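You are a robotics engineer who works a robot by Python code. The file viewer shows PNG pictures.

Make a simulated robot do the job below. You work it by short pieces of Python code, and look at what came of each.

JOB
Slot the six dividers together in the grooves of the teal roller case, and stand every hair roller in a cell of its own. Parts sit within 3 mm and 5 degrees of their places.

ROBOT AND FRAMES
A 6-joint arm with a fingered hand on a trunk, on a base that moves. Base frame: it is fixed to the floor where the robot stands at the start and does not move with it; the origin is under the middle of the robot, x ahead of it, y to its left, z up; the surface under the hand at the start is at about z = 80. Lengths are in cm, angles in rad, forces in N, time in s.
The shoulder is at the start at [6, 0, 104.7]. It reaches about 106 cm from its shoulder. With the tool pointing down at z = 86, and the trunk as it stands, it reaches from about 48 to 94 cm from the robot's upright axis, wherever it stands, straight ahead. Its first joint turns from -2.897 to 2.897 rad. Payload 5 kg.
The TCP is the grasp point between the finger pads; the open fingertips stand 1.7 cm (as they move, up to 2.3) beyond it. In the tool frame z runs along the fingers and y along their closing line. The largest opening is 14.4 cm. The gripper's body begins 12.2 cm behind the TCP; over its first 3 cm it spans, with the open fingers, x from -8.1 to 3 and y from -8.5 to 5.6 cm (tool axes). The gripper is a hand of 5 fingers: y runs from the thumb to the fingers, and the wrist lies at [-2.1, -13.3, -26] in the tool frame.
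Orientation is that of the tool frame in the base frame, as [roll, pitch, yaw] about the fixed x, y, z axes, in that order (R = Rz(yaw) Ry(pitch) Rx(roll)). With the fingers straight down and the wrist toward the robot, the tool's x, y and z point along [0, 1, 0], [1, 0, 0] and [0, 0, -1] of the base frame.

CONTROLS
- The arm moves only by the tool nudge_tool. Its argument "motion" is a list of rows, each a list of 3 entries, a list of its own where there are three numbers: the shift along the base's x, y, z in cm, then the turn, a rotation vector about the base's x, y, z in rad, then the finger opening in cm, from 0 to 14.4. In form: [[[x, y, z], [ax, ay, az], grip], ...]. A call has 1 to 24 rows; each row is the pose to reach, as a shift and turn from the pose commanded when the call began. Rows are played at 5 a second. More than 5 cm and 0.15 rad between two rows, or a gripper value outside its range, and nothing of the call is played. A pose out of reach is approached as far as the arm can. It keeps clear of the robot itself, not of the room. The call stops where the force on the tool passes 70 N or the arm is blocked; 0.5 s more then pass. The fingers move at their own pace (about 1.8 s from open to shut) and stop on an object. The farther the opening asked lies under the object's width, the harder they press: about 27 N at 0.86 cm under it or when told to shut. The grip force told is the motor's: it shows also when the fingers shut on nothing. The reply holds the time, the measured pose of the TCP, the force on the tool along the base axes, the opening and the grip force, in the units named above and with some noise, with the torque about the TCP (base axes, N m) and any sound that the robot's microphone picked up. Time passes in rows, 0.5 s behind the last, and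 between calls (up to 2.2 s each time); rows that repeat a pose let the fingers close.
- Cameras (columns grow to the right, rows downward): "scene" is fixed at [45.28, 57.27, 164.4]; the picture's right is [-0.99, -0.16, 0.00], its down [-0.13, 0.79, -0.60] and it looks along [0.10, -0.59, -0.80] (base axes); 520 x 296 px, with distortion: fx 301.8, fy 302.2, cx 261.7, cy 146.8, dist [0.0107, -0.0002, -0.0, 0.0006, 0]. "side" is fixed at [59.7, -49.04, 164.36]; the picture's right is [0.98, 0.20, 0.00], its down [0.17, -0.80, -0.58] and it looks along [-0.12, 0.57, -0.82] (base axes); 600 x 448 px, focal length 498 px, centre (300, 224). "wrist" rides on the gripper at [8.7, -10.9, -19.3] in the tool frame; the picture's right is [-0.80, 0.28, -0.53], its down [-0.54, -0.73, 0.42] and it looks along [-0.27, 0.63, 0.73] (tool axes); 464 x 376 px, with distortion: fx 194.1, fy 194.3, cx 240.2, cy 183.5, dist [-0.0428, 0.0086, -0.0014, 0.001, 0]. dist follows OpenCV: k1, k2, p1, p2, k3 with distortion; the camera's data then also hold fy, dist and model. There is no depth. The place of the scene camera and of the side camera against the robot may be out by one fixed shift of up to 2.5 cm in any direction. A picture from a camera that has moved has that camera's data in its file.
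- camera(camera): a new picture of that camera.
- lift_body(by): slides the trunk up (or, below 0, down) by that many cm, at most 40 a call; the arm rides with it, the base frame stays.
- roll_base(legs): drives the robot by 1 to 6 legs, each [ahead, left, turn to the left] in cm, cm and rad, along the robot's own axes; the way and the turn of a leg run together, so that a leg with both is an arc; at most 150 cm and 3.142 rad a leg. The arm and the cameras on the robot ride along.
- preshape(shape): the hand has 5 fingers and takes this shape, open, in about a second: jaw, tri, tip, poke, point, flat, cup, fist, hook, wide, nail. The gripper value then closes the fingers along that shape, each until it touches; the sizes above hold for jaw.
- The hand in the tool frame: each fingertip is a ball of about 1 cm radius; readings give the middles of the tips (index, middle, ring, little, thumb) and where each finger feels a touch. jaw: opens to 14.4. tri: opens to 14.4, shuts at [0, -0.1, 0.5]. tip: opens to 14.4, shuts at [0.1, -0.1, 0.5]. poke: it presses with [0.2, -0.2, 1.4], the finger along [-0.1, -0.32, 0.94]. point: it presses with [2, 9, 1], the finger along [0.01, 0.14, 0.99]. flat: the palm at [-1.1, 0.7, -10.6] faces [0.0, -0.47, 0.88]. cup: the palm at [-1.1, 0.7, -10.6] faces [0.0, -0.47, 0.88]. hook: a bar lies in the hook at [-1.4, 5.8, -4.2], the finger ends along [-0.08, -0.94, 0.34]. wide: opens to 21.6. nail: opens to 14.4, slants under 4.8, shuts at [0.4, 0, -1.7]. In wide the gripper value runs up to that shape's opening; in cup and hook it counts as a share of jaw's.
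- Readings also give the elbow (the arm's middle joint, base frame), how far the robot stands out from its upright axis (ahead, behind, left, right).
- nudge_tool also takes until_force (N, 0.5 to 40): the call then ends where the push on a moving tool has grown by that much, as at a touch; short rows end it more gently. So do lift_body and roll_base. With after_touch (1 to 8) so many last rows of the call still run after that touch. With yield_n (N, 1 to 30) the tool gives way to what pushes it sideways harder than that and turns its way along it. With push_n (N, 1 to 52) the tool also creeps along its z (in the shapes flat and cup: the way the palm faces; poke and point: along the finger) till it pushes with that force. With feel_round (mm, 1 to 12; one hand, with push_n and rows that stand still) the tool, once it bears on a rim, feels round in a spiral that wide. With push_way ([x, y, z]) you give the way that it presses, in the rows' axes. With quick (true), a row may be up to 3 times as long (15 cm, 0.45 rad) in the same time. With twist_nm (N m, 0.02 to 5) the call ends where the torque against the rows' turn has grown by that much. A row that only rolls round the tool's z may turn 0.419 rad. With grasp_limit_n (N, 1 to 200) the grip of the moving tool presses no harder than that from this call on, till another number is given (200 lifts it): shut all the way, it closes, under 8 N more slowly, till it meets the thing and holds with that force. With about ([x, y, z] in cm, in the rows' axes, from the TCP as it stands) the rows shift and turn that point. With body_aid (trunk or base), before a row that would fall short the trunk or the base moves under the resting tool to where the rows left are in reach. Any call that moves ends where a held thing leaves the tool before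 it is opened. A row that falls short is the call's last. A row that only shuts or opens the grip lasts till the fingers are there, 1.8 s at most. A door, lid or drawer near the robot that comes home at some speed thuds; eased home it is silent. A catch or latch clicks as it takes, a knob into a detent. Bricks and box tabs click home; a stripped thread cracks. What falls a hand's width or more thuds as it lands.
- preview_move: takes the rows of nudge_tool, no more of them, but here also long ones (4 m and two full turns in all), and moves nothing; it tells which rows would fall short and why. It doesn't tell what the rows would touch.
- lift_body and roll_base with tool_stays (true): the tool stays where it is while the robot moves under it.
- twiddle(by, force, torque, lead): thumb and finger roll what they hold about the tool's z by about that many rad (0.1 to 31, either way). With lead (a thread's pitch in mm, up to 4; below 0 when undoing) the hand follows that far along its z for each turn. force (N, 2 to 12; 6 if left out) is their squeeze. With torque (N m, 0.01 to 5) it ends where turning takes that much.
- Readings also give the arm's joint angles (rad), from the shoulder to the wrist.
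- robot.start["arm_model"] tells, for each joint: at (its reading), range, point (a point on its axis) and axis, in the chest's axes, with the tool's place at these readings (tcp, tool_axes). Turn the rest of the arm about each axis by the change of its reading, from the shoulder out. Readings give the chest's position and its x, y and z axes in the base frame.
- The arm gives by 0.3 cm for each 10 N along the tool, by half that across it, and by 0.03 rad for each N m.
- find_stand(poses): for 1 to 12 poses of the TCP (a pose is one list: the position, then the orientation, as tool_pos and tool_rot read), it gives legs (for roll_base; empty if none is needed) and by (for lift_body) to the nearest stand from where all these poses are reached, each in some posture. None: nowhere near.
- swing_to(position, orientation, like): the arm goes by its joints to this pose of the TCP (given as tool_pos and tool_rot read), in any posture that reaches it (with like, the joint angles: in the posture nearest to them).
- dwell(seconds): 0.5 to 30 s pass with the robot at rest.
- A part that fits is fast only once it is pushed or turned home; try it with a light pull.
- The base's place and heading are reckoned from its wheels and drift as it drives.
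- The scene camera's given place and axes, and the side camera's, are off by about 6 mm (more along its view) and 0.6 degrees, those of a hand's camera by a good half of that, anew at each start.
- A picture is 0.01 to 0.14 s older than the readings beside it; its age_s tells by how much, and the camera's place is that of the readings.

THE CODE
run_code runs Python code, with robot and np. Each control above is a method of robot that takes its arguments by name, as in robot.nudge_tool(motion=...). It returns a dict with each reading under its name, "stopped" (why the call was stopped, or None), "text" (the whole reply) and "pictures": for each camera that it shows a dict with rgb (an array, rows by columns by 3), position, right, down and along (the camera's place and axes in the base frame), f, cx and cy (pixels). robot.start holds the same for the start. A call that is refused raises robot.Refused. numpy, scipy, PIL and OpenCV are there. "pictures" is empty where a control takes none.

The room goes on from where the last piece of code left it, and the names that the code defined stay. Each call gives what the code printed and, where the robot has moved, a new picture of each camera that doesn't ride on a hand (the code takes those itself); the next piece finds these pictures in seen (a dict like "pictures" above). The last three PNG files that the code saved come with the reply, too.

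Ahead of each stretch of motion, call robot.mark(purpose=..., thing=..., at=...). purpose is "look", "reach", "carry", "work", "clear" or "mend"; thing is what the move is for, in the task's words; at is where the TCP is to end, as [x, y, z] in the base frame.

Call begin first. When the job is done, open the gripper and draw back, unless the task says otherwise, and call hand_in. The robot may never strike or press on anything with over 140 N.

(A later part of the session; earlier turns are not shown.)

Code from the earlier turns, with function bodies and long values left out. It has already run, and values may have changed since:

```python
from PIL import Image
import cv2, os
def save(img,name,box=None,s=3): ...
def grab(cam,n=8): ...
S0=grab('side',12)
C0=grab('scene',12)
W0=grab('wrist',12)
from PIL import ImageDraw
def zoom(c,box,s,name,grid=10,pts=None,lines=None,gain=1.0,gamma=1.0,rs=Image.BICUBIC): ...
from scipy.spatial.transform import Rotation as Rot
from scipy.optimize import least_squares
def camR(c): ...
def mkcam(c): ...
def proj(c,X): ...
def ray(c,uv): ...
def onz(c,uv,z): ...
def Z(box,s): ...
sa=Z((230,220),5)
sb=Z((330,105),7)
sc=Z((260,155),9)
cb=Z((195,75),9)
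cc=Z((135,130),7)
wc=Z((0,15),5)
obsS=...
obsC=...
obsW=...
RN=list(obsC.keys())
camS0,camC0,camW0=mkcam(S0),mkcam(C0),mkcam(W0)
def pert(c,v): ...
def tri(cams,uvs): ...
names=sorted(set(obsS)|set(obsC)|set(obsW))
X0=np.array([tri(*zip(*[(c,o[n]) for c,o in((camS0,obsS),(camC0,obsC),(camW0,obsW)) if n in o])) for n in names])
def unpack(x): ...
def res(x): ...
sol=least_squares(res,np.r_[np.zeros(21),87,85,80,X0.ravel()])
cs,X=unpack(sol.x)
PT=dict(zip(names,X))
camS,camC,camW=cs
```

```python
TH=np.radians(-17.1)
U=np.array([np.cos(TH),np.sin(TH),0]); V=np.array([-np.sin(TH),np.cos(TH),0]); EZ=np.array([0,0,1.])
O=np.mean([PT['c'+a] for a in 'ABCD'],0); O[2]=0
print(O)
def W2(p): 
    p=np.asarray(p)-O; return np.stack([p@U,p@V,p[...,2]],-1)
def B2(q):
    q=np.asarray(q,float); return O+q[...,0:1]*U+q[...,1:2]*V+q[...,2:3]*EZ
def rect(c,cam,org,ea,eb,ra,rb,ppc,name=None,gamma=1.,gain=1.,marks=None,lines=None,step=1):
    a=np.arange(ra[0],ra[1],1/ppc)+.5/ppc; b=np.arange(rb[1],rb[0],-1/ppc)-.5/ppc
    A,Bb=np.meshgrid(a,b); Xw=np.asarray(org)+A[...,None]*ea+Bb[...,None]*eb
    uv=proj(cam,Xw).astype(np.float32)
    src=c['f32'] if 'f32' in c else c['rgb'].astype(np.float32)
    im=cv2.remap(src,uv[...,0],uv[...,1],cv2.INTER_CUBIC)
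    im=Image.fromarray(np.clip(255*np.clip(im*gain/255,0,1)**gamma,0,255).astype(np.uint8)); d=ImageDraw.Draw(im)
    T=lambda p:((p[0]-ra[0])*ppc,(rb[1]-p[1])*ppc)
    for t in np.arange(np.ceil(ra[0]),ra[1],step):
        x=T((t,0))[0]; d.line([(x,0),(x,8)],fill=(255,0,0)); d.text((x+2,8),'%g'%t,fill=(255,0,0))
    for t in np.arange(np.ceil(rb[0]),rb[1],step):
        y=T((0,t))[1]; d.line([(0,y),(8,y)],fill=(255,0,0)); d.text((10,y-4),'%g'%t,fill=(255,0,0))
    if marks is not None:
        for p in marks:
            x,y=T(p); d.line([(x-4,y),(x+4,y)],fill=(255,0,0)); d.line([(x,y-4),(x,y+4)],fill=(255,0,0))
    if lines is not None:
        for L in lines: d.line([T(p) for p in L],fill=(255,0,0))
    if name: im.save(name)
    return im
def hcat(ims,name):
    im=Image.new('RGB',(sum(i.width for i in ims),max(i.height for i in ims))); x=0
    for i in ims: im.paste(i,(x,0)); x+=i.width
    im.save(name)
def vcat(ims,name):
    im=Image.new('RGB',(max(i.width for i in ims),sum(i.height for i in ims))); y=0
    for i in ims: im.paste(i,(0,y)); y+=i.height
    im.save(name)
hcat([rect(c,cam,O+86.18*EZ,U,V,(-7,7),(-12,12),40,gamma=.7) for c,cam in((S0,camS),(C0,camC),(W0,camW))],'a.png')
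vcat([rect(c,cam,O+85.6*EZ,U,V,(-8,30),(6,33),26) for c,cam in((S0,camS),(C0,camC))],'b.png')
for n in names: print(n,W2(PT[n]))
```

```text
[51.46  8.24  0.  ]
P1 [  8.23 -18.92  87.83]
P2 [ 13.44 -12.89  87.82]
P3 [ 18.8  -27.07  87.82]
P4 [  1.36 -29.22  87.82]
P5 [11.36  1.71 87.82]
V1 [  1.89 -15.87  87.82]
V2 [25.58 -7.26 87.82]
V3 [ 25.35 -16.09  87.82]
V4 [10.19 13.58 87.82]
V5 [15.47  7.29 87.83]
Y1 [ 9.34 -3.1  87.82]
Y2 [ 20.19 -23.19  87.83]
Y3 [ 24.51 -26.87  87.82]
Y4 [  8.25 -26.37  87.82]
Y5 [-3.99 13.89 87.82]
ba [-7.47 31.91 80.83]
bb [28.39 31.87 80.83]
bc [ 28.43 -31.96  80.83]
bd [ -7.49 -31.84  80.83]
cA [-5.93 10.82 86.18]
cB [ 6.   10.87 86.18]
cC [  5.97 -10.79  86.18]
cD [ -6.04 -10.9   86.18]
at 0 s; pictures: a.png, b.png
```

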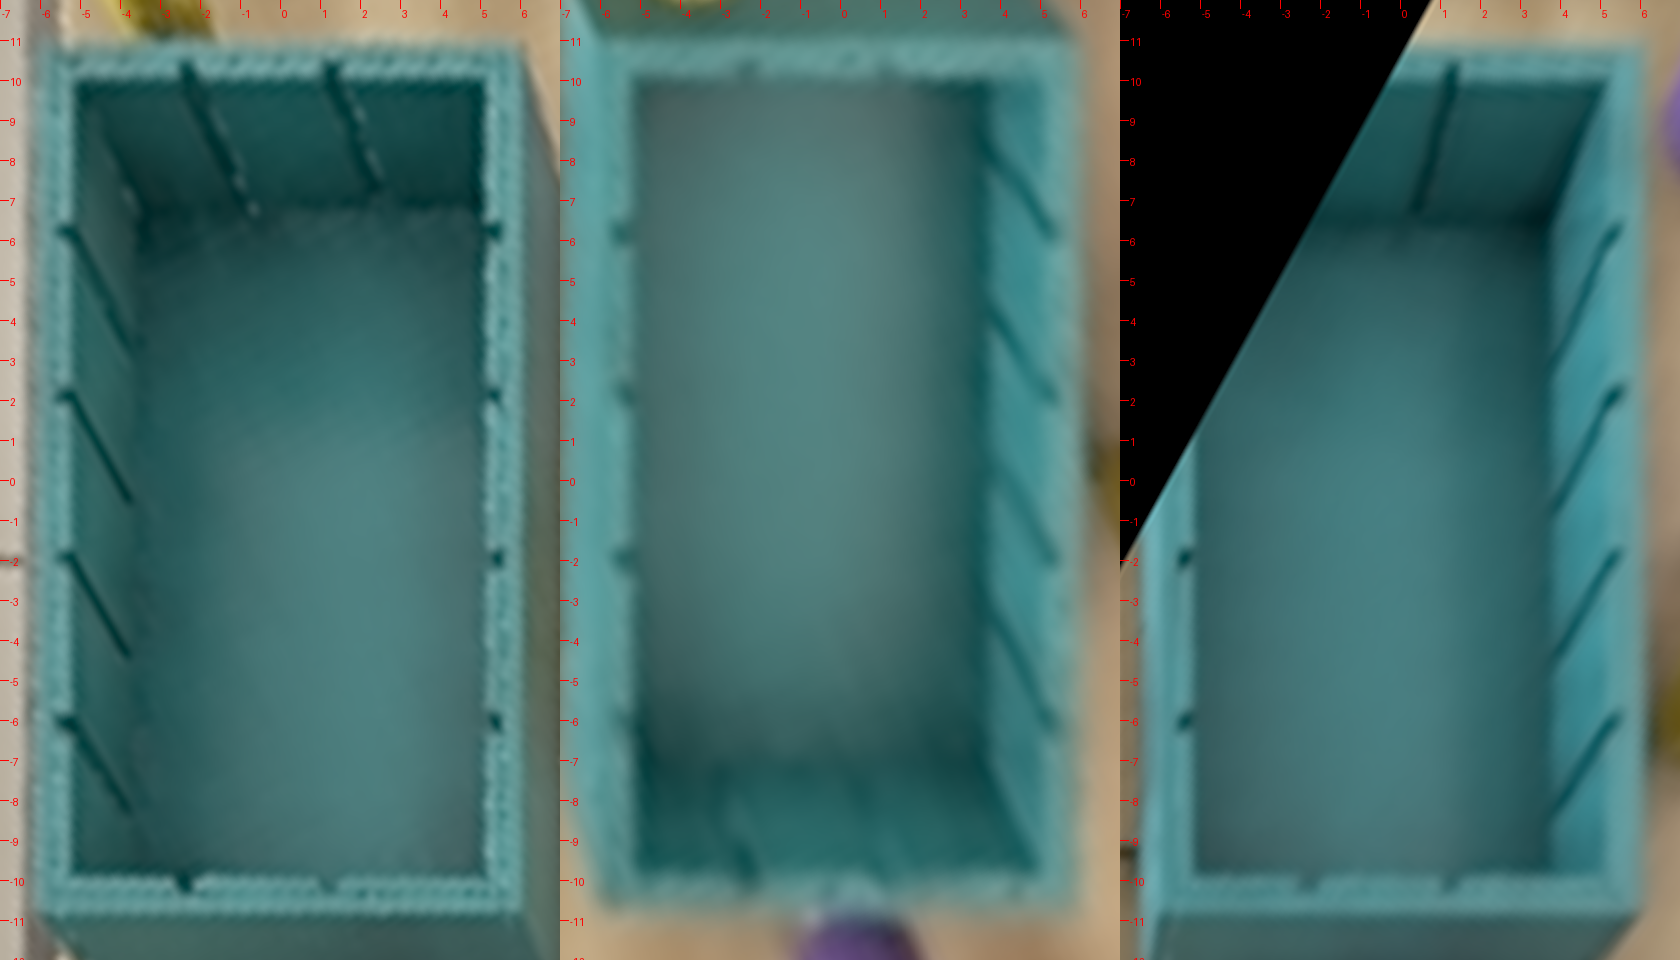

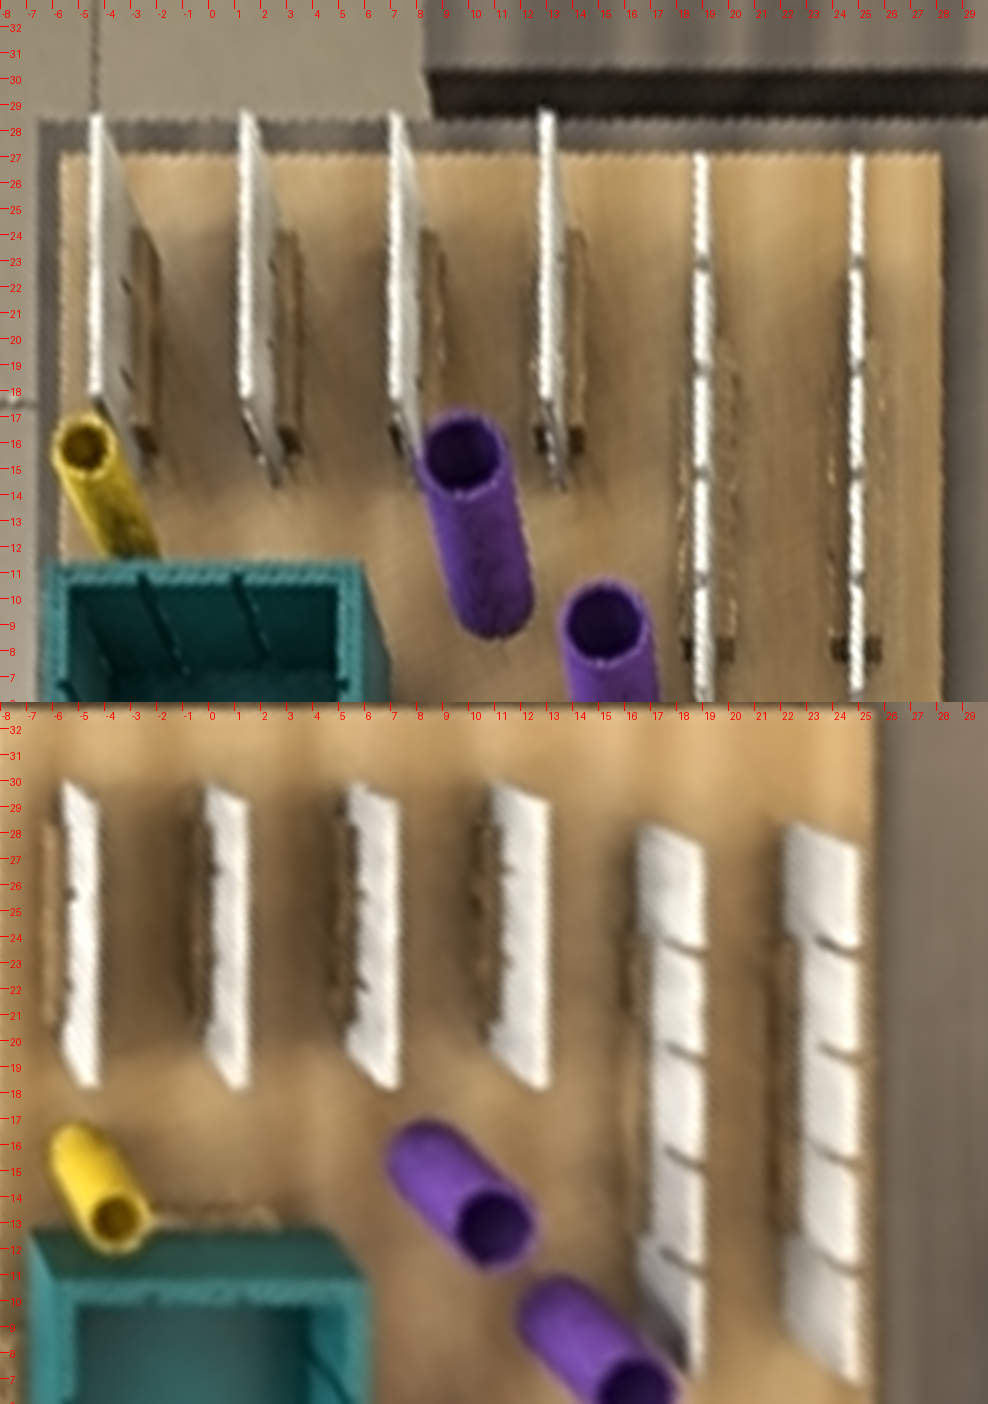

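```python
DU=[-4.25,1.5,7.25,13.0,19.0,24.9]
ims=[]
for u in DU[:4]:
    a=rect(C0,camC,O+(u-.15)*U,V,EZ,(16,31),(79.5,87),45)
    b=rect(S0,camS,O+(u+.15)*U,V,EZ,(16,31),(79.5,87),45)
    im=Image.new('RGB',(a.width*2,a.height)); im.paste(a,(0,0)); im.paste(b,(a.width,0)); ims.append(im)
vcat(ims,'a.png')
ims=[]
for u in DU[4:]:
    ims+= [rect(C0,camC,O+(u-.15)*U,V,EZ,(5,30),(79.5,87),45),rect(W0,camW,O+(u-.15)*U,V,EZ,(5,30),(79.5,87),45)]
vcat(ims,'b.png')
vcat([rect(S0,camS,O+85.1*EZ,V,-U,(4,31),(-27,6),45)],'c.png')
```

```text
at 0 s; pictures: a.png, b.png, c.png
```

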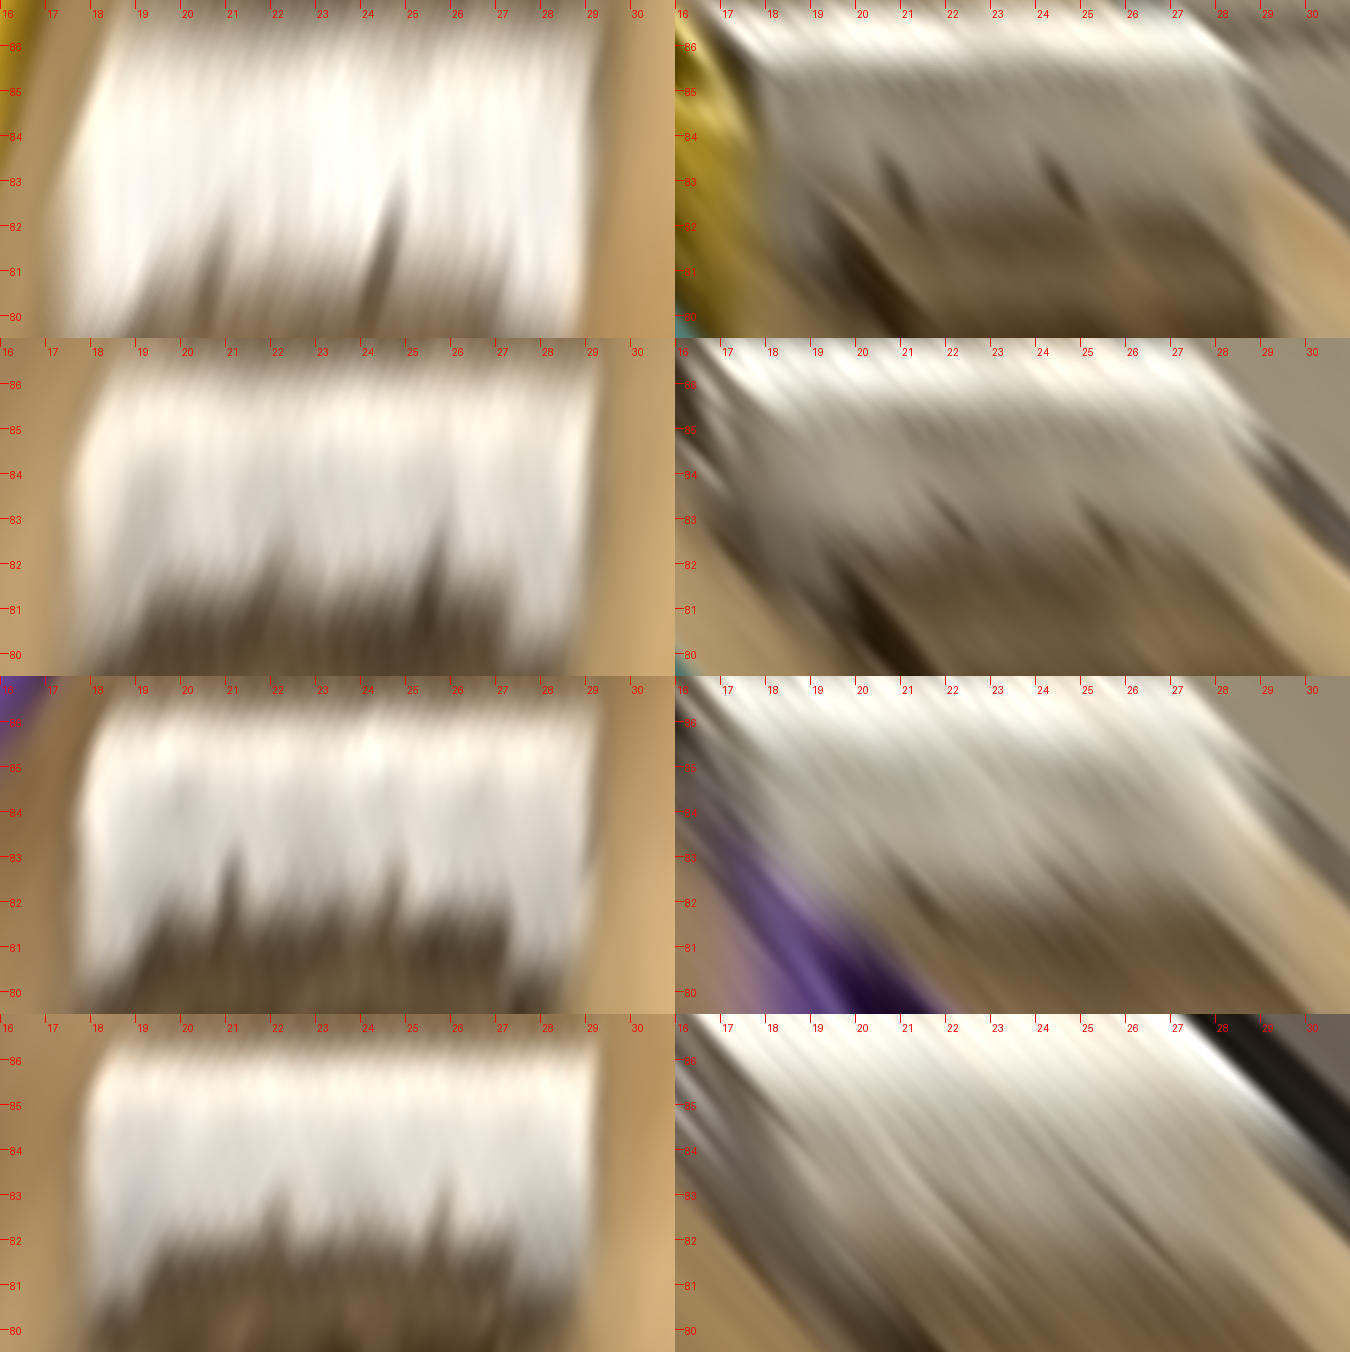

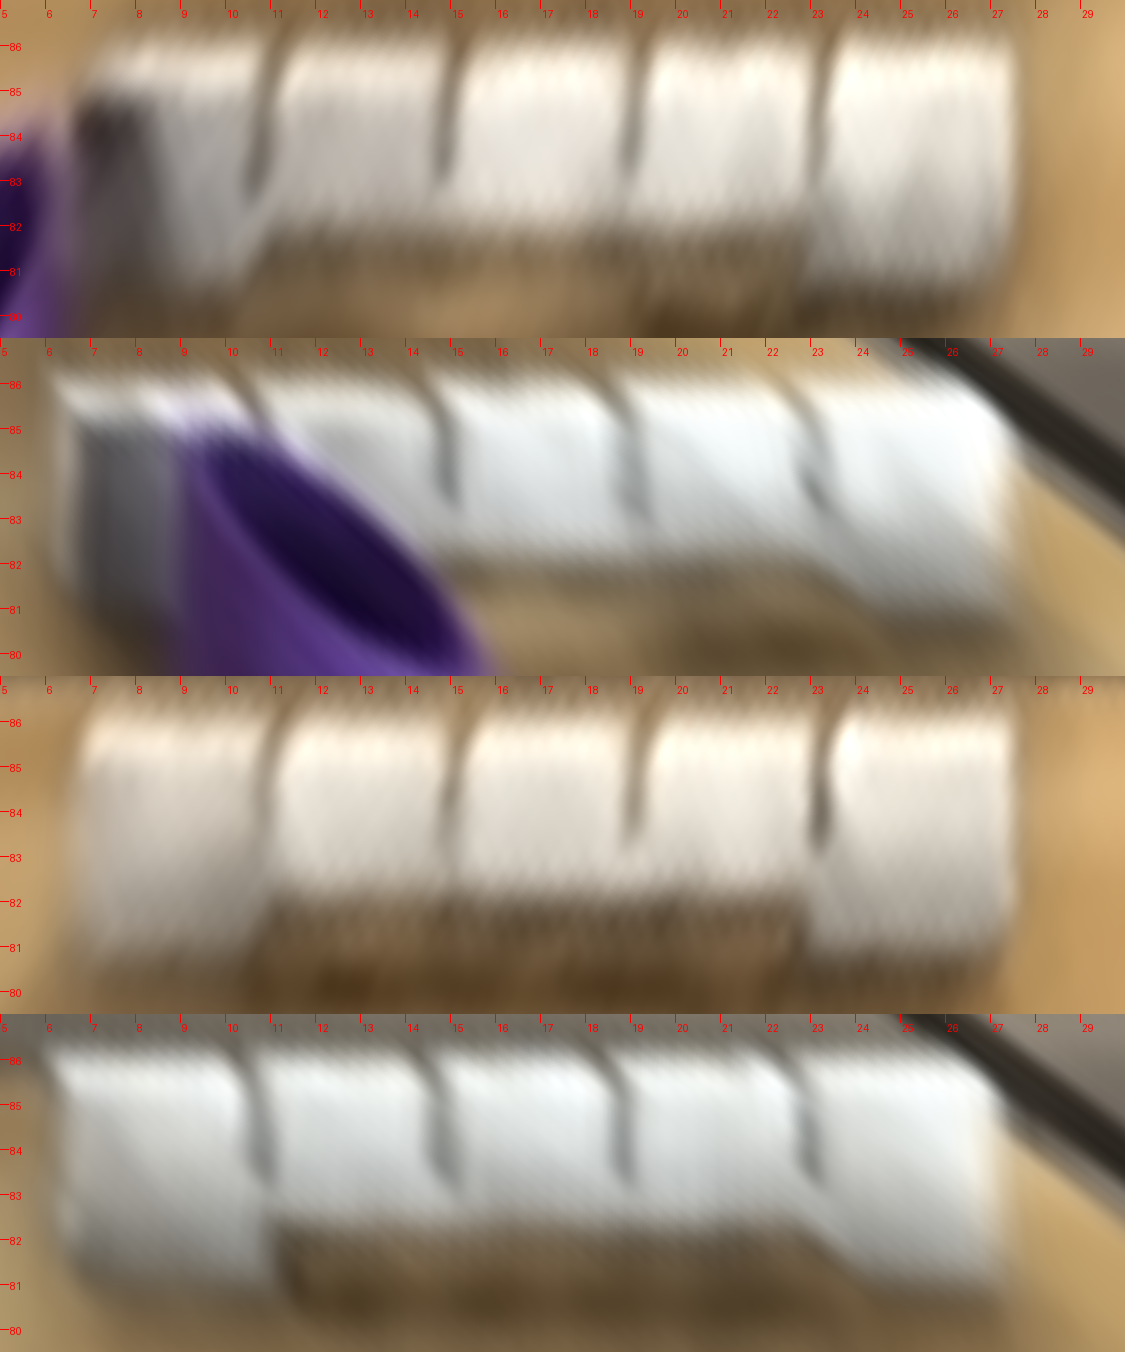

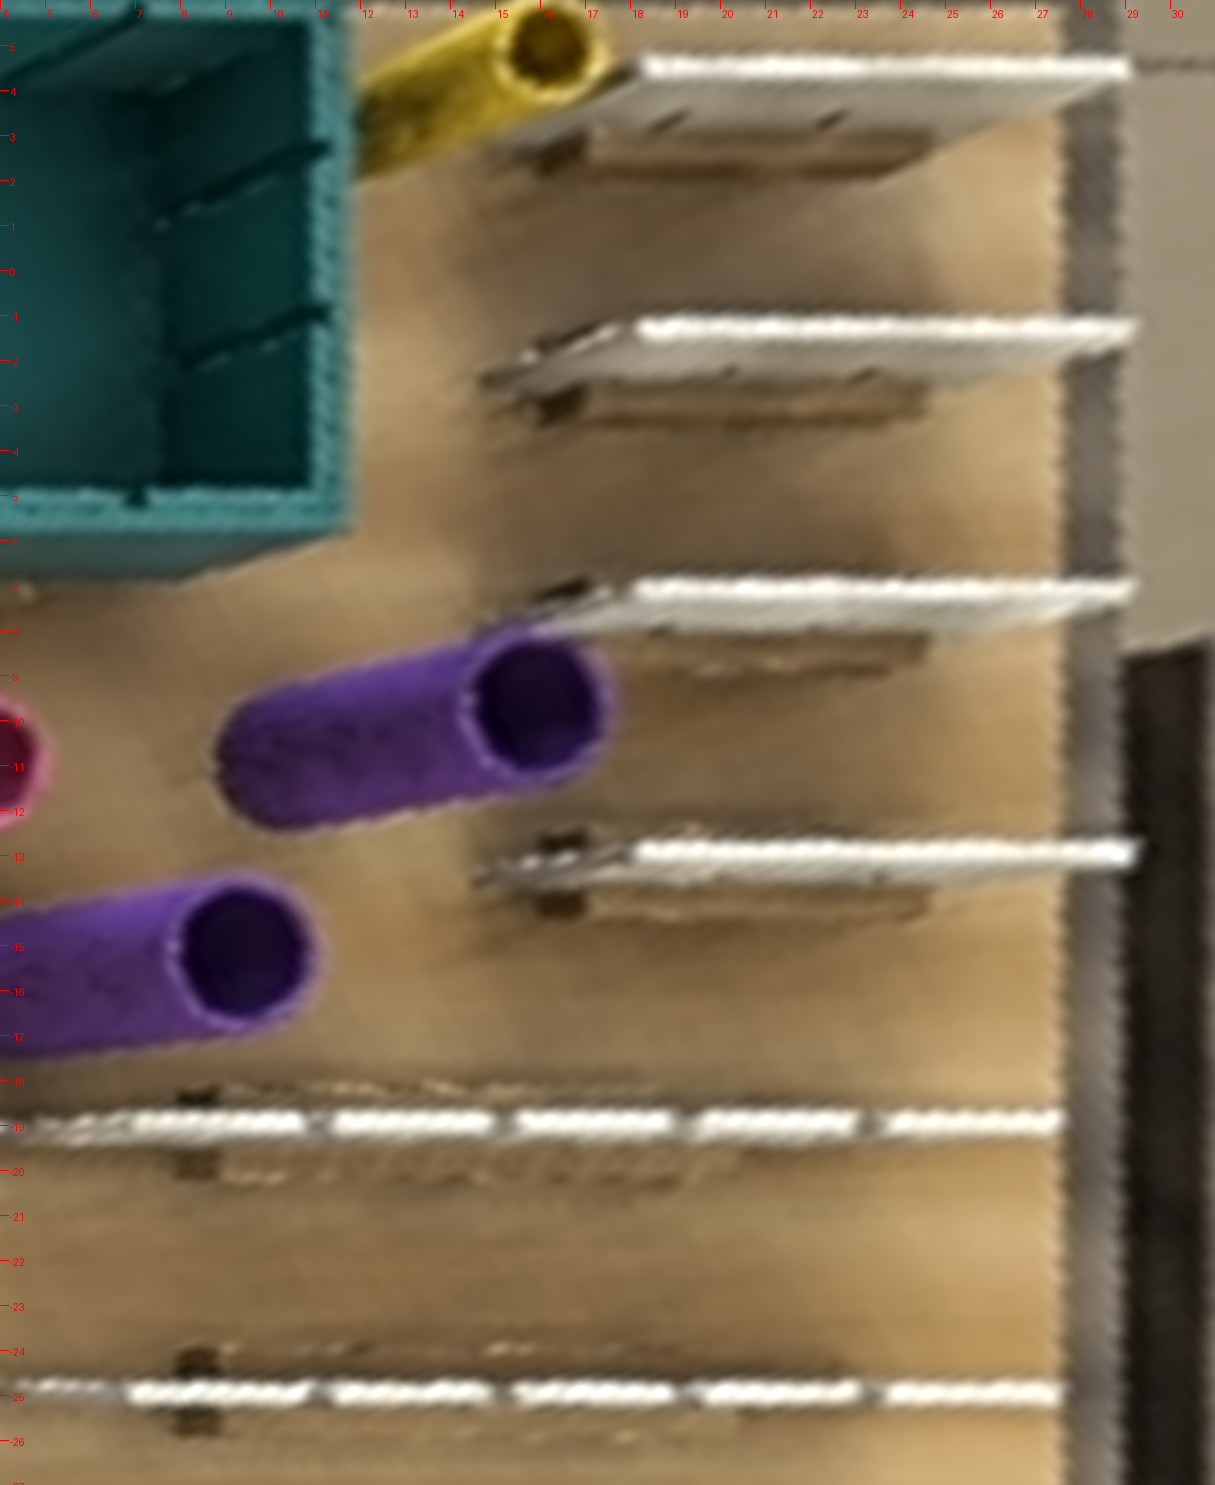

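```python
AM=robot.start['arm_model']
q0=np.array(AM['at']); AP=np.array(AM['point']); AA=np.array(AM['axis']); RG=np.array(AM['range'])
T0p=np.array(AM['tcp']); T0R=np.array(AM['tool_axes']).T
JI=[0,1,3,4,5,6]
def fk(q,links=False):
    R=np.eye(3); t=np.zeros(3); pts=[]
    for i in JI:
        pts.append(R@AP[i]+t)
        Ri=Rot.from_rotvec(AA[i]/np.linalg.norm(AA[i])*(q[i]-q0[i])).as_matrix()
        t=R@(AP[i]-Ri@AP[i])+t; R=R@Ri
    if links: return R@T0p+t,R@T0R,np.array(pts)
    return R@T0p+t,R@T0R
def Rh(psi,tx=0,ty=0):
    # tool down, tool y heading psi (rad); optional lean about tool x / y
    return Rot.from_euler('z',psi).as_matrix()@np.array([[0,1,0],[1,0,0],[0,0,-1.]])@Rot.from_euler('xy',[tx,ty]).as_matrix()
chest=np.array([0.08,-0.02,104.73])
def ik(p,R,qs,chest=chest):
    def f(x):
        q=qs.copy(); q[JI]=x; pp,RR=fk(q)
        return np.r_[pp+chest-p,30*Rot.from_matrix(RR@R.T).as_rotvec()]
    s=least_squares(f,np.clip(qs[JI],RG[JI,0]+1e-4,RG[JI,1]-1e-4),bounds=(RG[JI,0],RG[JI,1]))
    q=qs.copy(); q[JI]=s.x; return q,np.linalg.norm(s.fun)
print(fk(q0))
for nm,p in (('case',B2([0,0,85])),('L2',B2([25,17,84.5])),('S1',B2([-4,23.5,84.5])),('Y3',B2([24.5,-27,87])),('P4',B2([1.4,-29,87]))):
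    print(nm,p)
    qq,e=ik(p,Rh(TH),q0)
    for sg in(1,-1):
        q=qq.copy()
        for a in range(0,200,15):
            q,e=ik(p,Rh(TH+sg*np.radians(a)),q)
            if a%30==0: print('  ',sg*a,q[JI],round(e,2))
            if e>1: print('   fail at',sg*a,q[JI]); break
```

```text
(array([ 43.6 , -27.37,   5.25]), array([[ 0.,  1., -0.],
       [ 1., -0., -0.],
       [-0., -0., -1.]]))
case [51.46  8.24 85.  ]
   0 [-0.31  0.01  2.44 -1.32  0.43  1.58] 0.0
   30 [-0.1  -0.    2.45 -2.11 -0.11  2.07] 0.0
   60 [ 0.06  0.1   2.33 -1.86 -0.59  1.52] 0.0
   90 [ 0.12  0.25  2.13 -1.98 -1.    1.38] 0.0
   120 [ 0.08  0.41  1.9  -2.08 -1.37  1.27] 0.0
   150 [ 0.    0.53  1.7  -2.17 -1.68  1.13] 0.0
   180 [-0.11  0.61  1.58 -2.29 -1.9   0.94] 0.0
   0 [-0.31  0.01  2.44 -1.32  0.43  1.58] 0.0
   -30 [-0.44  0.13  2.29 -1.21  0.89  1.77] 0.0
   -60 [-0.47  0.29  2.08 -1.08  1.28  1.91] 0.0
   -90 [-0.43  0.44  1.85 -0.96  1.6   2.05] 0.0
   -120 [-0.34  0.55  1.67 -0.83  1.85  2.23] 0.0
   -150 [-0.23  0.62  1.57 -0.64  1.96  2.5 ] 0.0
   -180 [-0.11  0.61  1.58 -0.37  1.9   2.86] 0.0
   fail at -195 [-0.04  0.59  1.61 -0.22  1.84  3.  ]
L2 [80.36 17.14 84.5 ]
   0 [-0.3   0.74  1.38 -0.84  0.67  0.91] 0.0
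   30 [-0.19  0.71  1.42 -0.05  0.42 -0.18] 0.0
   60 [-0.1   0.81  1.25  0.46  0.75 -1.29] 0.0
   90 [-0.05  1.03  0.86  0.32  1.31 -1.86] 0.0
   120 [-0.06  1.39  0.21 -0.    1.97 -2.37] 2.1
   fail at 120 [-0.06  1.39  0.21 -0.    1.97 -2.37]
   0 [-0.3   0.74  1.38 -0.84  0.67  0.91] 0.0
   -30 [-0.38  0.88  1.13 -1.05  1.18  1.24] 0.0
   -60 [-0.4   1.19  0.57 -1.22  1.85  1.24] 0.0
   fail at -75 [-0.4   1.39  0.21 -1.38  2.22  1.15]
S1 [54.55 31.88 84.5 ]
   0 [-0.77  0.37  1.97  2.4  -0.81 -1.14] 0.0
   30 [-0.64  0.29  2.09  2.21 -0.34 -1.72] 0.0
   60 [-0.49  0.3   2.08  0.8   0.24 -1.12] 0.0
   90 [-0.38  0.41  1.92  0.78  0.71 -1.84] 0.0
   120 [-0.35  0.56  1.67  0.48  1.16 -2.25] 0.0
   150 [-0.38  0.73  1.38  0.14  1.6  -2.66] 0.0
   180 [-0.48  0.84  1.19 -0.19  1.89 -3.  ] 2.73
   fail at 180 [-0.48  0.84  1.19 -0.19  1.89 -3.  ]
   0 [-0.77  0.37  1.97  2.4  -0.81 -1.14] 0.0
   -30 [-0.82  0.52  1.74  2.74 -1.27 -0.72] 0.0
   fail at -45 [-0.82  0.58  1.65  2.86 -1.42 -0.49]
Y3 [ 66.94 -24.77  87.  ]
   0 [ 0.45  0.42  1.82  0.26  0.32 -0.53] 0.0
   30 [ 0.55  0.52  1.66  0.62  0.73 -1.56] 0.0
   60 [ 0.59  0.69  1.38  0.41  1.22 -2.06] 0.0
   90 [ 0.57  0.91  1.01  0.08  1.75 -2.53] 0.0
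   120 [ 0.5   1.06  0.73 -0.28  2.15 -3.  ] 2.42
   fail at 120 [ 0.5   1.06  0.73 -0.28  2.15 -3.  ]
   0 [ 0.45  0.42  1.82  0.26  0.32 -0.53] 0.0
   -30 [ 0.32  0.43  1.81 -0.89  0.5   1.01] 0.0
   -60 [ 0.22  0.53  1.65 -1.08  0.98  1.4 ] 0.0
   -90 [ 0.18  0.7   1.36 -1.11  1.48  1.54] 0.0
   -120 [ 0.2   0.93  0.98 -1.18  2.01  1.6 ] 0.0
   -150 [ 0.26  1.25  0.4  -1.62  2.86  1.29] 0.0
   fail at -165 [ 0.3   1.22  0.44 -1.48  2.86  1.54]
P4 [ 44.27 -19.89  87.  ]
   0 [ 0.63 -0.11  2.51  0.92  0.27 -1.31] 0.0
   30 [ 0.77  0.02  2.36  0.82  0.74 -1.99] 0.0
   60 [ 0.8   0.19  2.15  0.51  1.13 -2.39] 0.0
   90 [ 0.74  0.34  1.94  0.19  1.47 -2.76] 0.0
   120 [ 0.6   0.43  1.79 -0.12  1.67 -3.  ] 2.74
   fail at 120 [ 0.6   0.43  1.79 -0.12  1.67 -3.  ]
   0 [ 0.63 -0.11  2.51  0.92  0.27 -1.31] 0.0
   -30 [ 0.4  -0.14  2.53 -1.13  0.34  1.29] 0.0
   -60 [ 0.22 -0.03  2.41 -1.2   0.83  1.67] 0.0
   -90 [ 0.16  0.14  2.21 -1.1   1.22  1.86] 0.0
   -120 [ 0.2   0.3   2.   -0.99  1.55  2.01] 0.0
   -150 [ 0.28  0.43  1.81 -0.86  1.8   2.19] 0.0
   -180 [ 0.4   0.5   1.69 -0.69  1.94  2.43] 0.0
at 0 s; pictures: none, as the robot has not moved
```

```python
def jac(q):
    p,R=fk(q); J=[]
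    for i in JI:
        qq=q.copy(); qq[i]+=1e-5; p2,R2=fk(qq)
        J.append(np.r_[(p2-p)/1e-5,30*Rot.from_matrix(R2@R.T).as_rotvec()/1e-5])
    return np.array(J).T
def ikn(p,R,qs,chest,it=30):
    q=qs.copy()
    for k in range(it):
        pp,RR=fk(q); e=np.r_[p-chest-pp,30*Rot.from_matrix(R@RR.T).as_rotvec()]
        if np.linalg.norm(e)<1e-3: break
        J=jac(q); dq=np.linalg.solve(J.T@J+.05*np.eye(6),J.T@e); dq*=min(1,.3/np.abs(dq).max())
        q[JI]=np.clip(q[JI]+dq,RG[JI,0],RG[JI,1])
    return q,np.linalg.norm(e)
def track(q,p1,R1,chest,n=12):
    p0,R0=fk(q); p0=p0+chest; rv=Rot.from_matrix(R1@R0.T).as_rotvec(); ms=1e9; me=0
    for t in np.linspace(0,1,n+1)[1:]:
        q,e=ikn(p0+(p1-p0)*t,Rot.from_rotvec(rv*t).as_matrix()@R0,q,chest); me=max(me,e)
        ms=min(ms,np.linalg.svd(jac(q))[1][-1])
    return q,ms,me
d2=np.radians
seq=[('L1',[19,17,84.5],0),('caseL',[-2.35,0,85],0),('L2',[25,17,84.5],0),('caseL',[1.2,0,85],0),('S1',[-4.3,23.5,84.5],0),('c-90',[0,-6,85],-90),('S2',[1.5,23.5,84.5],0),('c+90',[0,6,85],90),('Y3',[24.5,-27,87],0),('case',[-3.8,-8,87],0),('P4',[1.4,-29,87],0),('c+50',[0,-8,87],50),('P3',[18.8,-27,87],0),('c-50',[0,8,87],-50)]
for dz in (0,-10,-18,-25):
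    ch=chest+[0,0,dz]; q=q0.copy(); print('dz',dz)
    for nm,p,a in seq:
        P1=B2(p); R1=Rh(TH+d2(a))
        q,m1,e1=track(q,P1+[0,0,9],R1,ch); q2,m2,e2=track(q,P1,R1,ch,3)
        print('  ',nm,q2[JI],round(m1,1),round(m2,1),round(max(e1,e2),2))
```

```text
dz 0
   L1 [-0.36  0.61  1.59 -0.95  0.63  1.1 ] 6.5 6.8 0.0
   caseL [-0.35 -0.04  2.49 -1.33  0.46  1.61] 6.8 4.8 0.0
   L2 [-0.3   0.74  1.38 -0.84  0.67  0.91] 6.8 7.1 0.0
   caseL [-0.29  0.04  2.41 -1.31  0.42  1.56] 6.5 4.5 0.0
   S1 [-0.77  0.37  1.97 -1.17  0.82  1.58] 6.9 8.7 0.0
   c-90 [-0.34  0.35  1.98 -0.97  1.51  2.05] 10.8 12.1 0.0
   S2 [-0.67  0.44  1.87 -1.14  0.77  1.48] 9.7 8.2 0.0
   c+90 [-0.01  0.29  2.08  0.68  0.93 -2.19] 4.4 10.4 0.0
   Y3 [ 0.45  0.42  1.82  0.26  0.32 -0.53] 6.5 4.0 0.0
   case [-0.14 -0.25  2.57 -1.1   0.35  1.25] 4.6 3.6 4.72
   P4 [ 0.63 -0.11  2.51  0.92  0.27 -1.31] 4.3 2.9 0.0
   c+50 [ 0.25 -0.02  2.41  0.9   0.62 -1.86] 5.4 6.7 0.0
   P3 [ 0.47  0.29  2.01  0.41  0.26 -0.66] 5.7 3.1 0.0
   c-50 [-0.59  0.34  1.95 -1.09  1.32  1.8 ] 5.3 11.9 0.0
dz -10
   L1 [-0.36  0.49  1.51 -0.82  0.81  0.83] 7.8 8.5 0.0
   caseL [-0.35 -0.25  2.39 -0.9   0.67  1.01] 8.6 7.0 0.0
   L2 [-0.3   0.63  1.29 -0.76  0.86  0.69] 7.9 8.2 0.0
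   caseL [-0.29 -0.16  2.31 -0.86  0.62  0.95] 8.5 6.7 0.0
   S1 [-0.77  0.22  1.9  -1.04  0.99  1.28] 8.9 10.4 0.0
   c-90 [-0.34  0.2   1.9  -1.06  1.77  1.82] 10.8 11.3 0.0
   S2 [-0.67  0.3   1.79 -1.01  0.94  1.19] 10.5 9.8 0.0
   c+90 [-0.01  0.13  2.    0.48  1.12 -2.01] 7.3 12.2 0.0
   Y3 [ 0.45  0.3   1.72  0.05  0.56 -0.44] 9.2 6.8 0.0
   case [-0.14 -0.45  2.5  -0.67  0.64  0.63] 7.2 5.9 0.0
   P4 [ 0.63 -0.31  2.39  0.29  0.56 -0.8 ] 6.6 5.4 0.0
   c+50 [ 0.25 -0.21  2.3   0.52  0.83 -1.53] 7.6 8.7 0.0
   P3 [ 0.47  0.15  1.92  0.11  0.52 -0.48] 8.5 6.0 0.0
   c-50 [-0.59  0.2   1.86 -1.11  1.54  1.56] 8.0 11.4 0.0
dz -18
   L1 [-0.36  0.43  1.4  -0.78  0.98  0.65] 8.3 8.7 0.0
   caseL [-0.35 -0.34  2.26 -0.79  0.89  0.73] 8.9 8.5 0.0
   L2 [-0.3   0.58  1.17 -0.73  1.04  0.52] 6.5 7.1 0.0
   caseL [-0.29 -0.26  2.19 -0.75  0.84  0.68] 7.5 8.3 0.0
   S1 [-0.77  0.14  1.79 -1.    1.16  1.08] 10.2 10.9 0.0
   c-90 [-0.34  0.13  1.79 -1.17  2.    1.62] 9.0 9.8 0.0
   S2 [-0.67  0.22  1.69 -0.96  1.11  0.99] 9.3 10.4 0.0
   c+90 [-0.01  0.05  1.89  0.34  1.29 -1.91] 9.3 12.4 0.0
   Y3 [ 0.45  0.24  1.6  -0.05  0.77 -0.44] 9.8 9.0 0.0
   case [-0.14 -0.53  2.35 -0.61  0.89  0.4 ] 8.5 7.3 0.0
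   P4 [ 0.63 -0.39  2.25  0.1   0.8  -0.72] 7.9 7.2 0.0
   c+50 [ 0.25 -0.28  2.17  0.33  1.04 -1.4 ] 9.0 9.9 0.0
   P3 [ 0.47  0.08  1.8  -0.02  0.73 -0.46] 10.4 8.3 0.0
   c-50 [-0.59  0.13  1.73 -1.17  1.74  1.37] 9.8 10.4 0.0
dz -25
   L1 [-0.36  0.41  1.26 -0.77  1.16  0.5 ] 6.8 7.5 0.0
   caseL [-0.35 -0.38  2.12 -0.76  1.07  0.56] 7.6 9.5 0.0
   L2 [-0.3   0.58  1.   -0.74  1.22  0.38] 3.8 5.3 0.0
   caseL [-0.29 -0.29  2.05 -0.72  1.02  0.51] 5.6 9.6 0.0
   S1 [-0.77  0.1   1.66 -1.    1.32  0.91] 9.8 10.2 0.0
   c-90 [-0.34  0.09  1.66 -1.31  2.22  1.41] 6.2 7.6 0.0
   S2 [-0.67  0.19  1.55 -0.95  1.27  0.82] 7.0 9.6 0.0
   c+90 [-0.01  0.01  1.75  0.23  1.46 -1.86] 9.6 11.7 0.0
   Y3 [ 0.45  0.22  1.46 -0.13  0.97 -0.46] 8.5 9.1 0.0
   case [-0.14 -0.54  2.19 -0.61  1.08  0.26] 9.2 8.2 0.0
   P4 [ 0.63 -0.41  2.09 -0.01  1.   -0.71] 8.8 8.5 0.0
   c+50 [ 0.25 -0.31  2.02  0.21  1.21 -1.34] 10.1 10.9 0.0
   P3 [ 0.47  0.06  1.65 -0.1   0.93 -0.48] 9.9 10.1 0.0
   c-50 [-0.59  0.11  1.59 -1.25  1.93  1.18] 8.2 9.0 0.0
at 0 s; pictures: none, as the robot has not moved
```

```python
LOG=[]
def RofE(e): return Rot.from_euler('xyz',e).as_matrix()
class St: pass
st=St()
def upd(r,show=True):
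    st.r=r; st.p=np.array(r['tool_pos']); st.R=RofE(r['tool_rot']); st.q=np.array(r['joint angles']); st.chest=np.array(r['chest position']); LOG.append({k:v for k,v in r.items() if k!='pictures'})
    if show:
        print('t',r['time_s'],'stop',r['stopped'],'uvz',W2(st.p),'rot err deg',np.degrees(Rot.from_matrix(st.R@Rh(TH).T).as_rotvec()),'F(uvz)',np.array([np.dot(r['ft_force'],a) for a in(U,V,EZ)]),'T',np.array([np.dot(r['wrist_torque'],a) for a in(U,V,EZ)]),'open',r['opening'],'grip',r['grip_force'])
    return r
pL1=B2([19,17,93])
robot.mark(purpose='reach',thing='long divider',at=pL1.round(1).tolist())
r=upd(robot.lift_body(by=-12)); print(r['text'])
r=upd(robot.preshape(shape='tri')); print(r['text'])
W1=grab('wrist',10); save(W1['rgb'],'a.png',None,2.5)
print({a:b for a,b in W1.items() if a not in('rgb','f32')})
```

```text
t 2.0 stop None uvz [  2.93 -36.51  98.  ] rot err deg [ 0.01  0.03 17.11] F(uvz) [0.65 0.62 0.1 ] T [ 0.02 -0.01 -0.04] open 14.36 grip 0.1
time_s: 2.0
tool_pos: [43.53, -27.52, 98.0]
tool_rot: [-3.141, 0.0, 1.571]
ft_force: [0.8, 0.4, 0.1]
wrist_torque: [0.02, -0.02, -0.04]
opening: 14.36
grip_force: 0.1
shape: jaw
fingertips: [[0.92, 8.09, 0.49], [-1.61, 8.24, 0.59], [-3.86, 8.3, 0.05], [-6.08, 8.06, -2.65], [-0.05, -8.33, 0.28]]
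joint angles: [0.883, -0.188, 0.0, 1.957, 0.255, 1.185, -1.431]
elbow: [4.57, 1.9, 128.22]
trunk travel left (down, up): [-33.6, 25.4]
robot x, y, heading: [0.08, -0.04, 0.0]
stands out: [54.4, 31.9, 31.9, 36.3]
chest position: [0.02, -0.09, 92.75]
chest axes: [[1.0, 0.0, -0.0002], [0.0, 1.0, 0.0002], [0.0002, -0.0002, 1.0]]
t 2.9 stop None uvz [  2.92 -36.5   97.96] rot err deg [ 0.01  0.03 17.  ] F(uvz) [-0.5   0.26  0.  ] T [-0.01 -0.01  0.  ] open 14.18 grip 0.1
time_s: 2.9
tool_pos: [43.52, -27.5, 97.96]
tool_rot: [-3.141, 0.0, 1.569]
ft_force: [-0.4, 0.4, 0.0]
wrist_torque: [-0.01, -0.01, 0.0]
opening: 14.18
grip_force: 0.1
shape: tri
fingertips: [[1.21, 8.09, 0.47], [-1.25, 8.22, 0.6], [-3.64, -0.99, -7.47], [-5.18, -1.19, -8.04], [-0.05, -8.33, 0.28]]
joint angles: [0.883, -0.188, 0.0, 1.958, 0.255, 1.183, -1.429]
elbow: [4.25, 2.38, 128.39]
trunk travel left (down, up): [-33.6, 25.4]
robot x, y, heading: [0.08, -0.04, 0.0]
stands out: [54.4, 31.9, 31.9, 36.3]
chest position: [0.02, -0.09, 92.74]
chest axes: [[1.0, 0.0, -0.0002], [0.0, 1.0, 0.0002], [0.0002, -0.0002, 1.0]]
{'position': array([ 32.62, -18.67, 117.35]), 'right': array([ 0.28, -0.8 ,  0.54]), 'down': array([-0.73, -0.54, -0.42]), 'along': array([ 0.63, -0.27, -0.73]), 'f': 194.1, 'cx': 240.2, 'cy': 183.5, 'fy': 194.3, 'dist': array([-0.04,  0.01, -0.  ,  0.  ,  0.  ]), 'model': 'radial', 'age_s': 0.051, 'sd': np.float32(4.9631877)}
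at 3 s; pictures: scene, side, a.png
```

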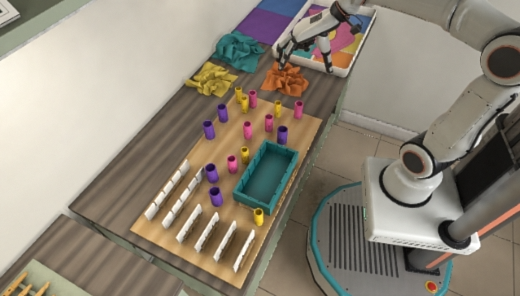

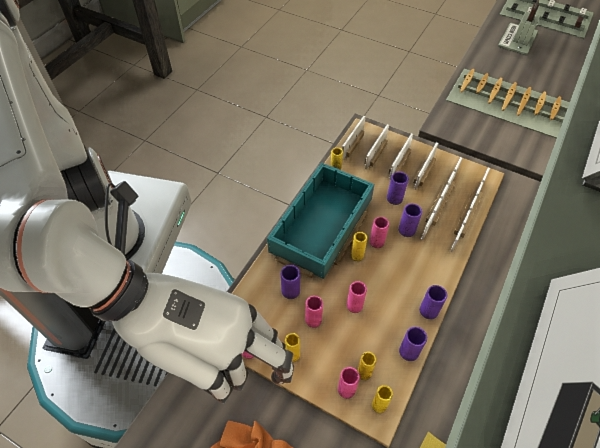

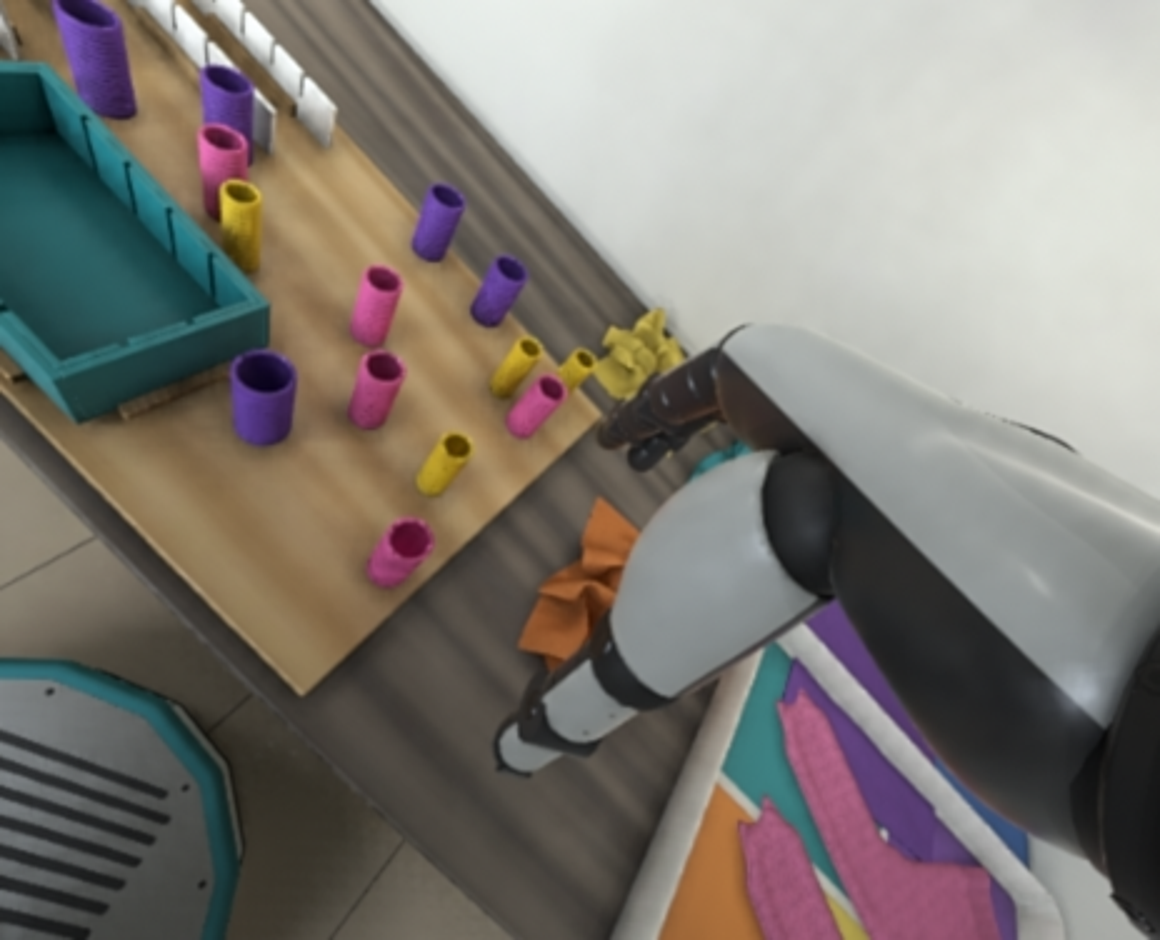

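```python
st.cp=np.array([43.55,-27.45,97.95]); st.cR=Rh(0); st.g=14.2
def rows_from(poses):
    return [[(np.asarray(p)-st.cp).round(4).tolist(),Rot.from_matrix(R@st.cR.T).as_rotvec().round(5).tolist(),round(float(g),3)] for p,R,g in poses]
def play(poses,show=True,**kw):
    r=robot.nudge_tool(motion=rows_from(poses),**kw); upd(r,show)
    if r['stopped'] is None:
        st.cp=np.array(poses[-1][0],float); st.cR=poses[-1][1]
    else:
        st.cp=st.p.copy(); st.cR=st.R.copy()
    st.g=poses[-1][2]
    return r
def line(p1,R1=None,g1=None,step=4.0,astep=.12,n=None,p0=None,R0=None,g0=None,ease=True):
    p0=st.cp if p0 is None else p0; R0=st.cR if R0 is None else R0; g0=st.g if g0 is None else g0
    R1=R0 if R1 is None else R1; g1=g0 if g1 is None else g1; p1=np.asarray(p1,float)
    rv=Rot.from_matrix(R1@R0.T).as_rotvec()
    k=1.2 if ease else 1
    if n is None: n=max(1,int(np.ceil(k*max(np.linalg.norm(p1-p0)/step,np.linalg.norm(rv)/astep))))
    t=np.arange(1,n+1)/n
    if ease: t=t-.2*np.sin(2*np.pi*t)/(2*np.pi)
    return [(p0+(p1-p0)*s,Rot.from_rotvec(rv*s).as_matrix()@R0,g0+(g1-g0)*s) for s in t]
def grabw(n=10):
    ims=[];ps=[];Rs=[]
    for i in range(n):
        c=robot.camera(camera='wrist')['pictures']['wrist']; ims.append(c['rgb'].astype(np.float32)); ps.append(c['position']); Rs.append(camR(c))
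    c=dict(c); c['f32']=np.mean(ims,0); c['rgb']=np.clip(c['f32']+.5,0,255).astype(np.uint8); c['psd']=np.std(ps,0)
    c['position']=np.mean(ps,0); c['tp']=st.p.copy(); c['tR']=st.R.copy(); c['cp']=st.cp.copy(); c['cR']=st.cR.copy(); c['q']=st.q.copy(); c['chest']=st.chest.copy()
    return c
mid=st.cp+(pL1-st.cp)*.5
pv=robot.preview_move(motion=rows_from([(mid,Rh(TH*.5),8),(pL1,Rh(TH),3),(pL1-[0,0,9],Rh(TH),3),(B2([-2.35,0,94]),Rh(TH),3),(B2([-2.35,0,85]),Rh(TH),3)])); print(pv['text'])
r=play(line(mid,Rh(TH*.5),8))
W2_=grabw(); save(W2_['rgb'],'a.png',None,2.5); print(W2_['psd'],W2_['position'],r['fingertips'])
print(st.R.T@(W2_['position']-st.p), st.cp, st.p)
```

```text
every row is in reach
fingertips at the last pose, as now bent (base frame): [[57.4, 7.7, 84.5], [56.7, 5.3, 84.4], [47.3, 5.8, 92.5], [46.6, 4.4, 93.0], [41.4, 11.4, 84.7]]
t 6.0 stop None uvz [10.95 -9.64 95.47] rot err deg [ 0.05 -0.05  8.75] F(uvz) [-0.49 -0.46  1.1 ] T [ 0.01 -0.05 -0.01] open 7.94 grip 0.2
[0. 0. 0.] [ 49.55   5.97 115.  ] [[1.22, 5.03, 0.6], [-1.24, 5.0, 0.59], [-3.55, -0.97, -7.78], [-5.07, -1.15, -8.8], [0.04, -5.08, 0.44]]
[  8.69 -10.9  -19.53] [59.09 -4.27 95.47] [59.09 -4.19 95.47]
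at 6 s; pictures: scene, side, a.png
```

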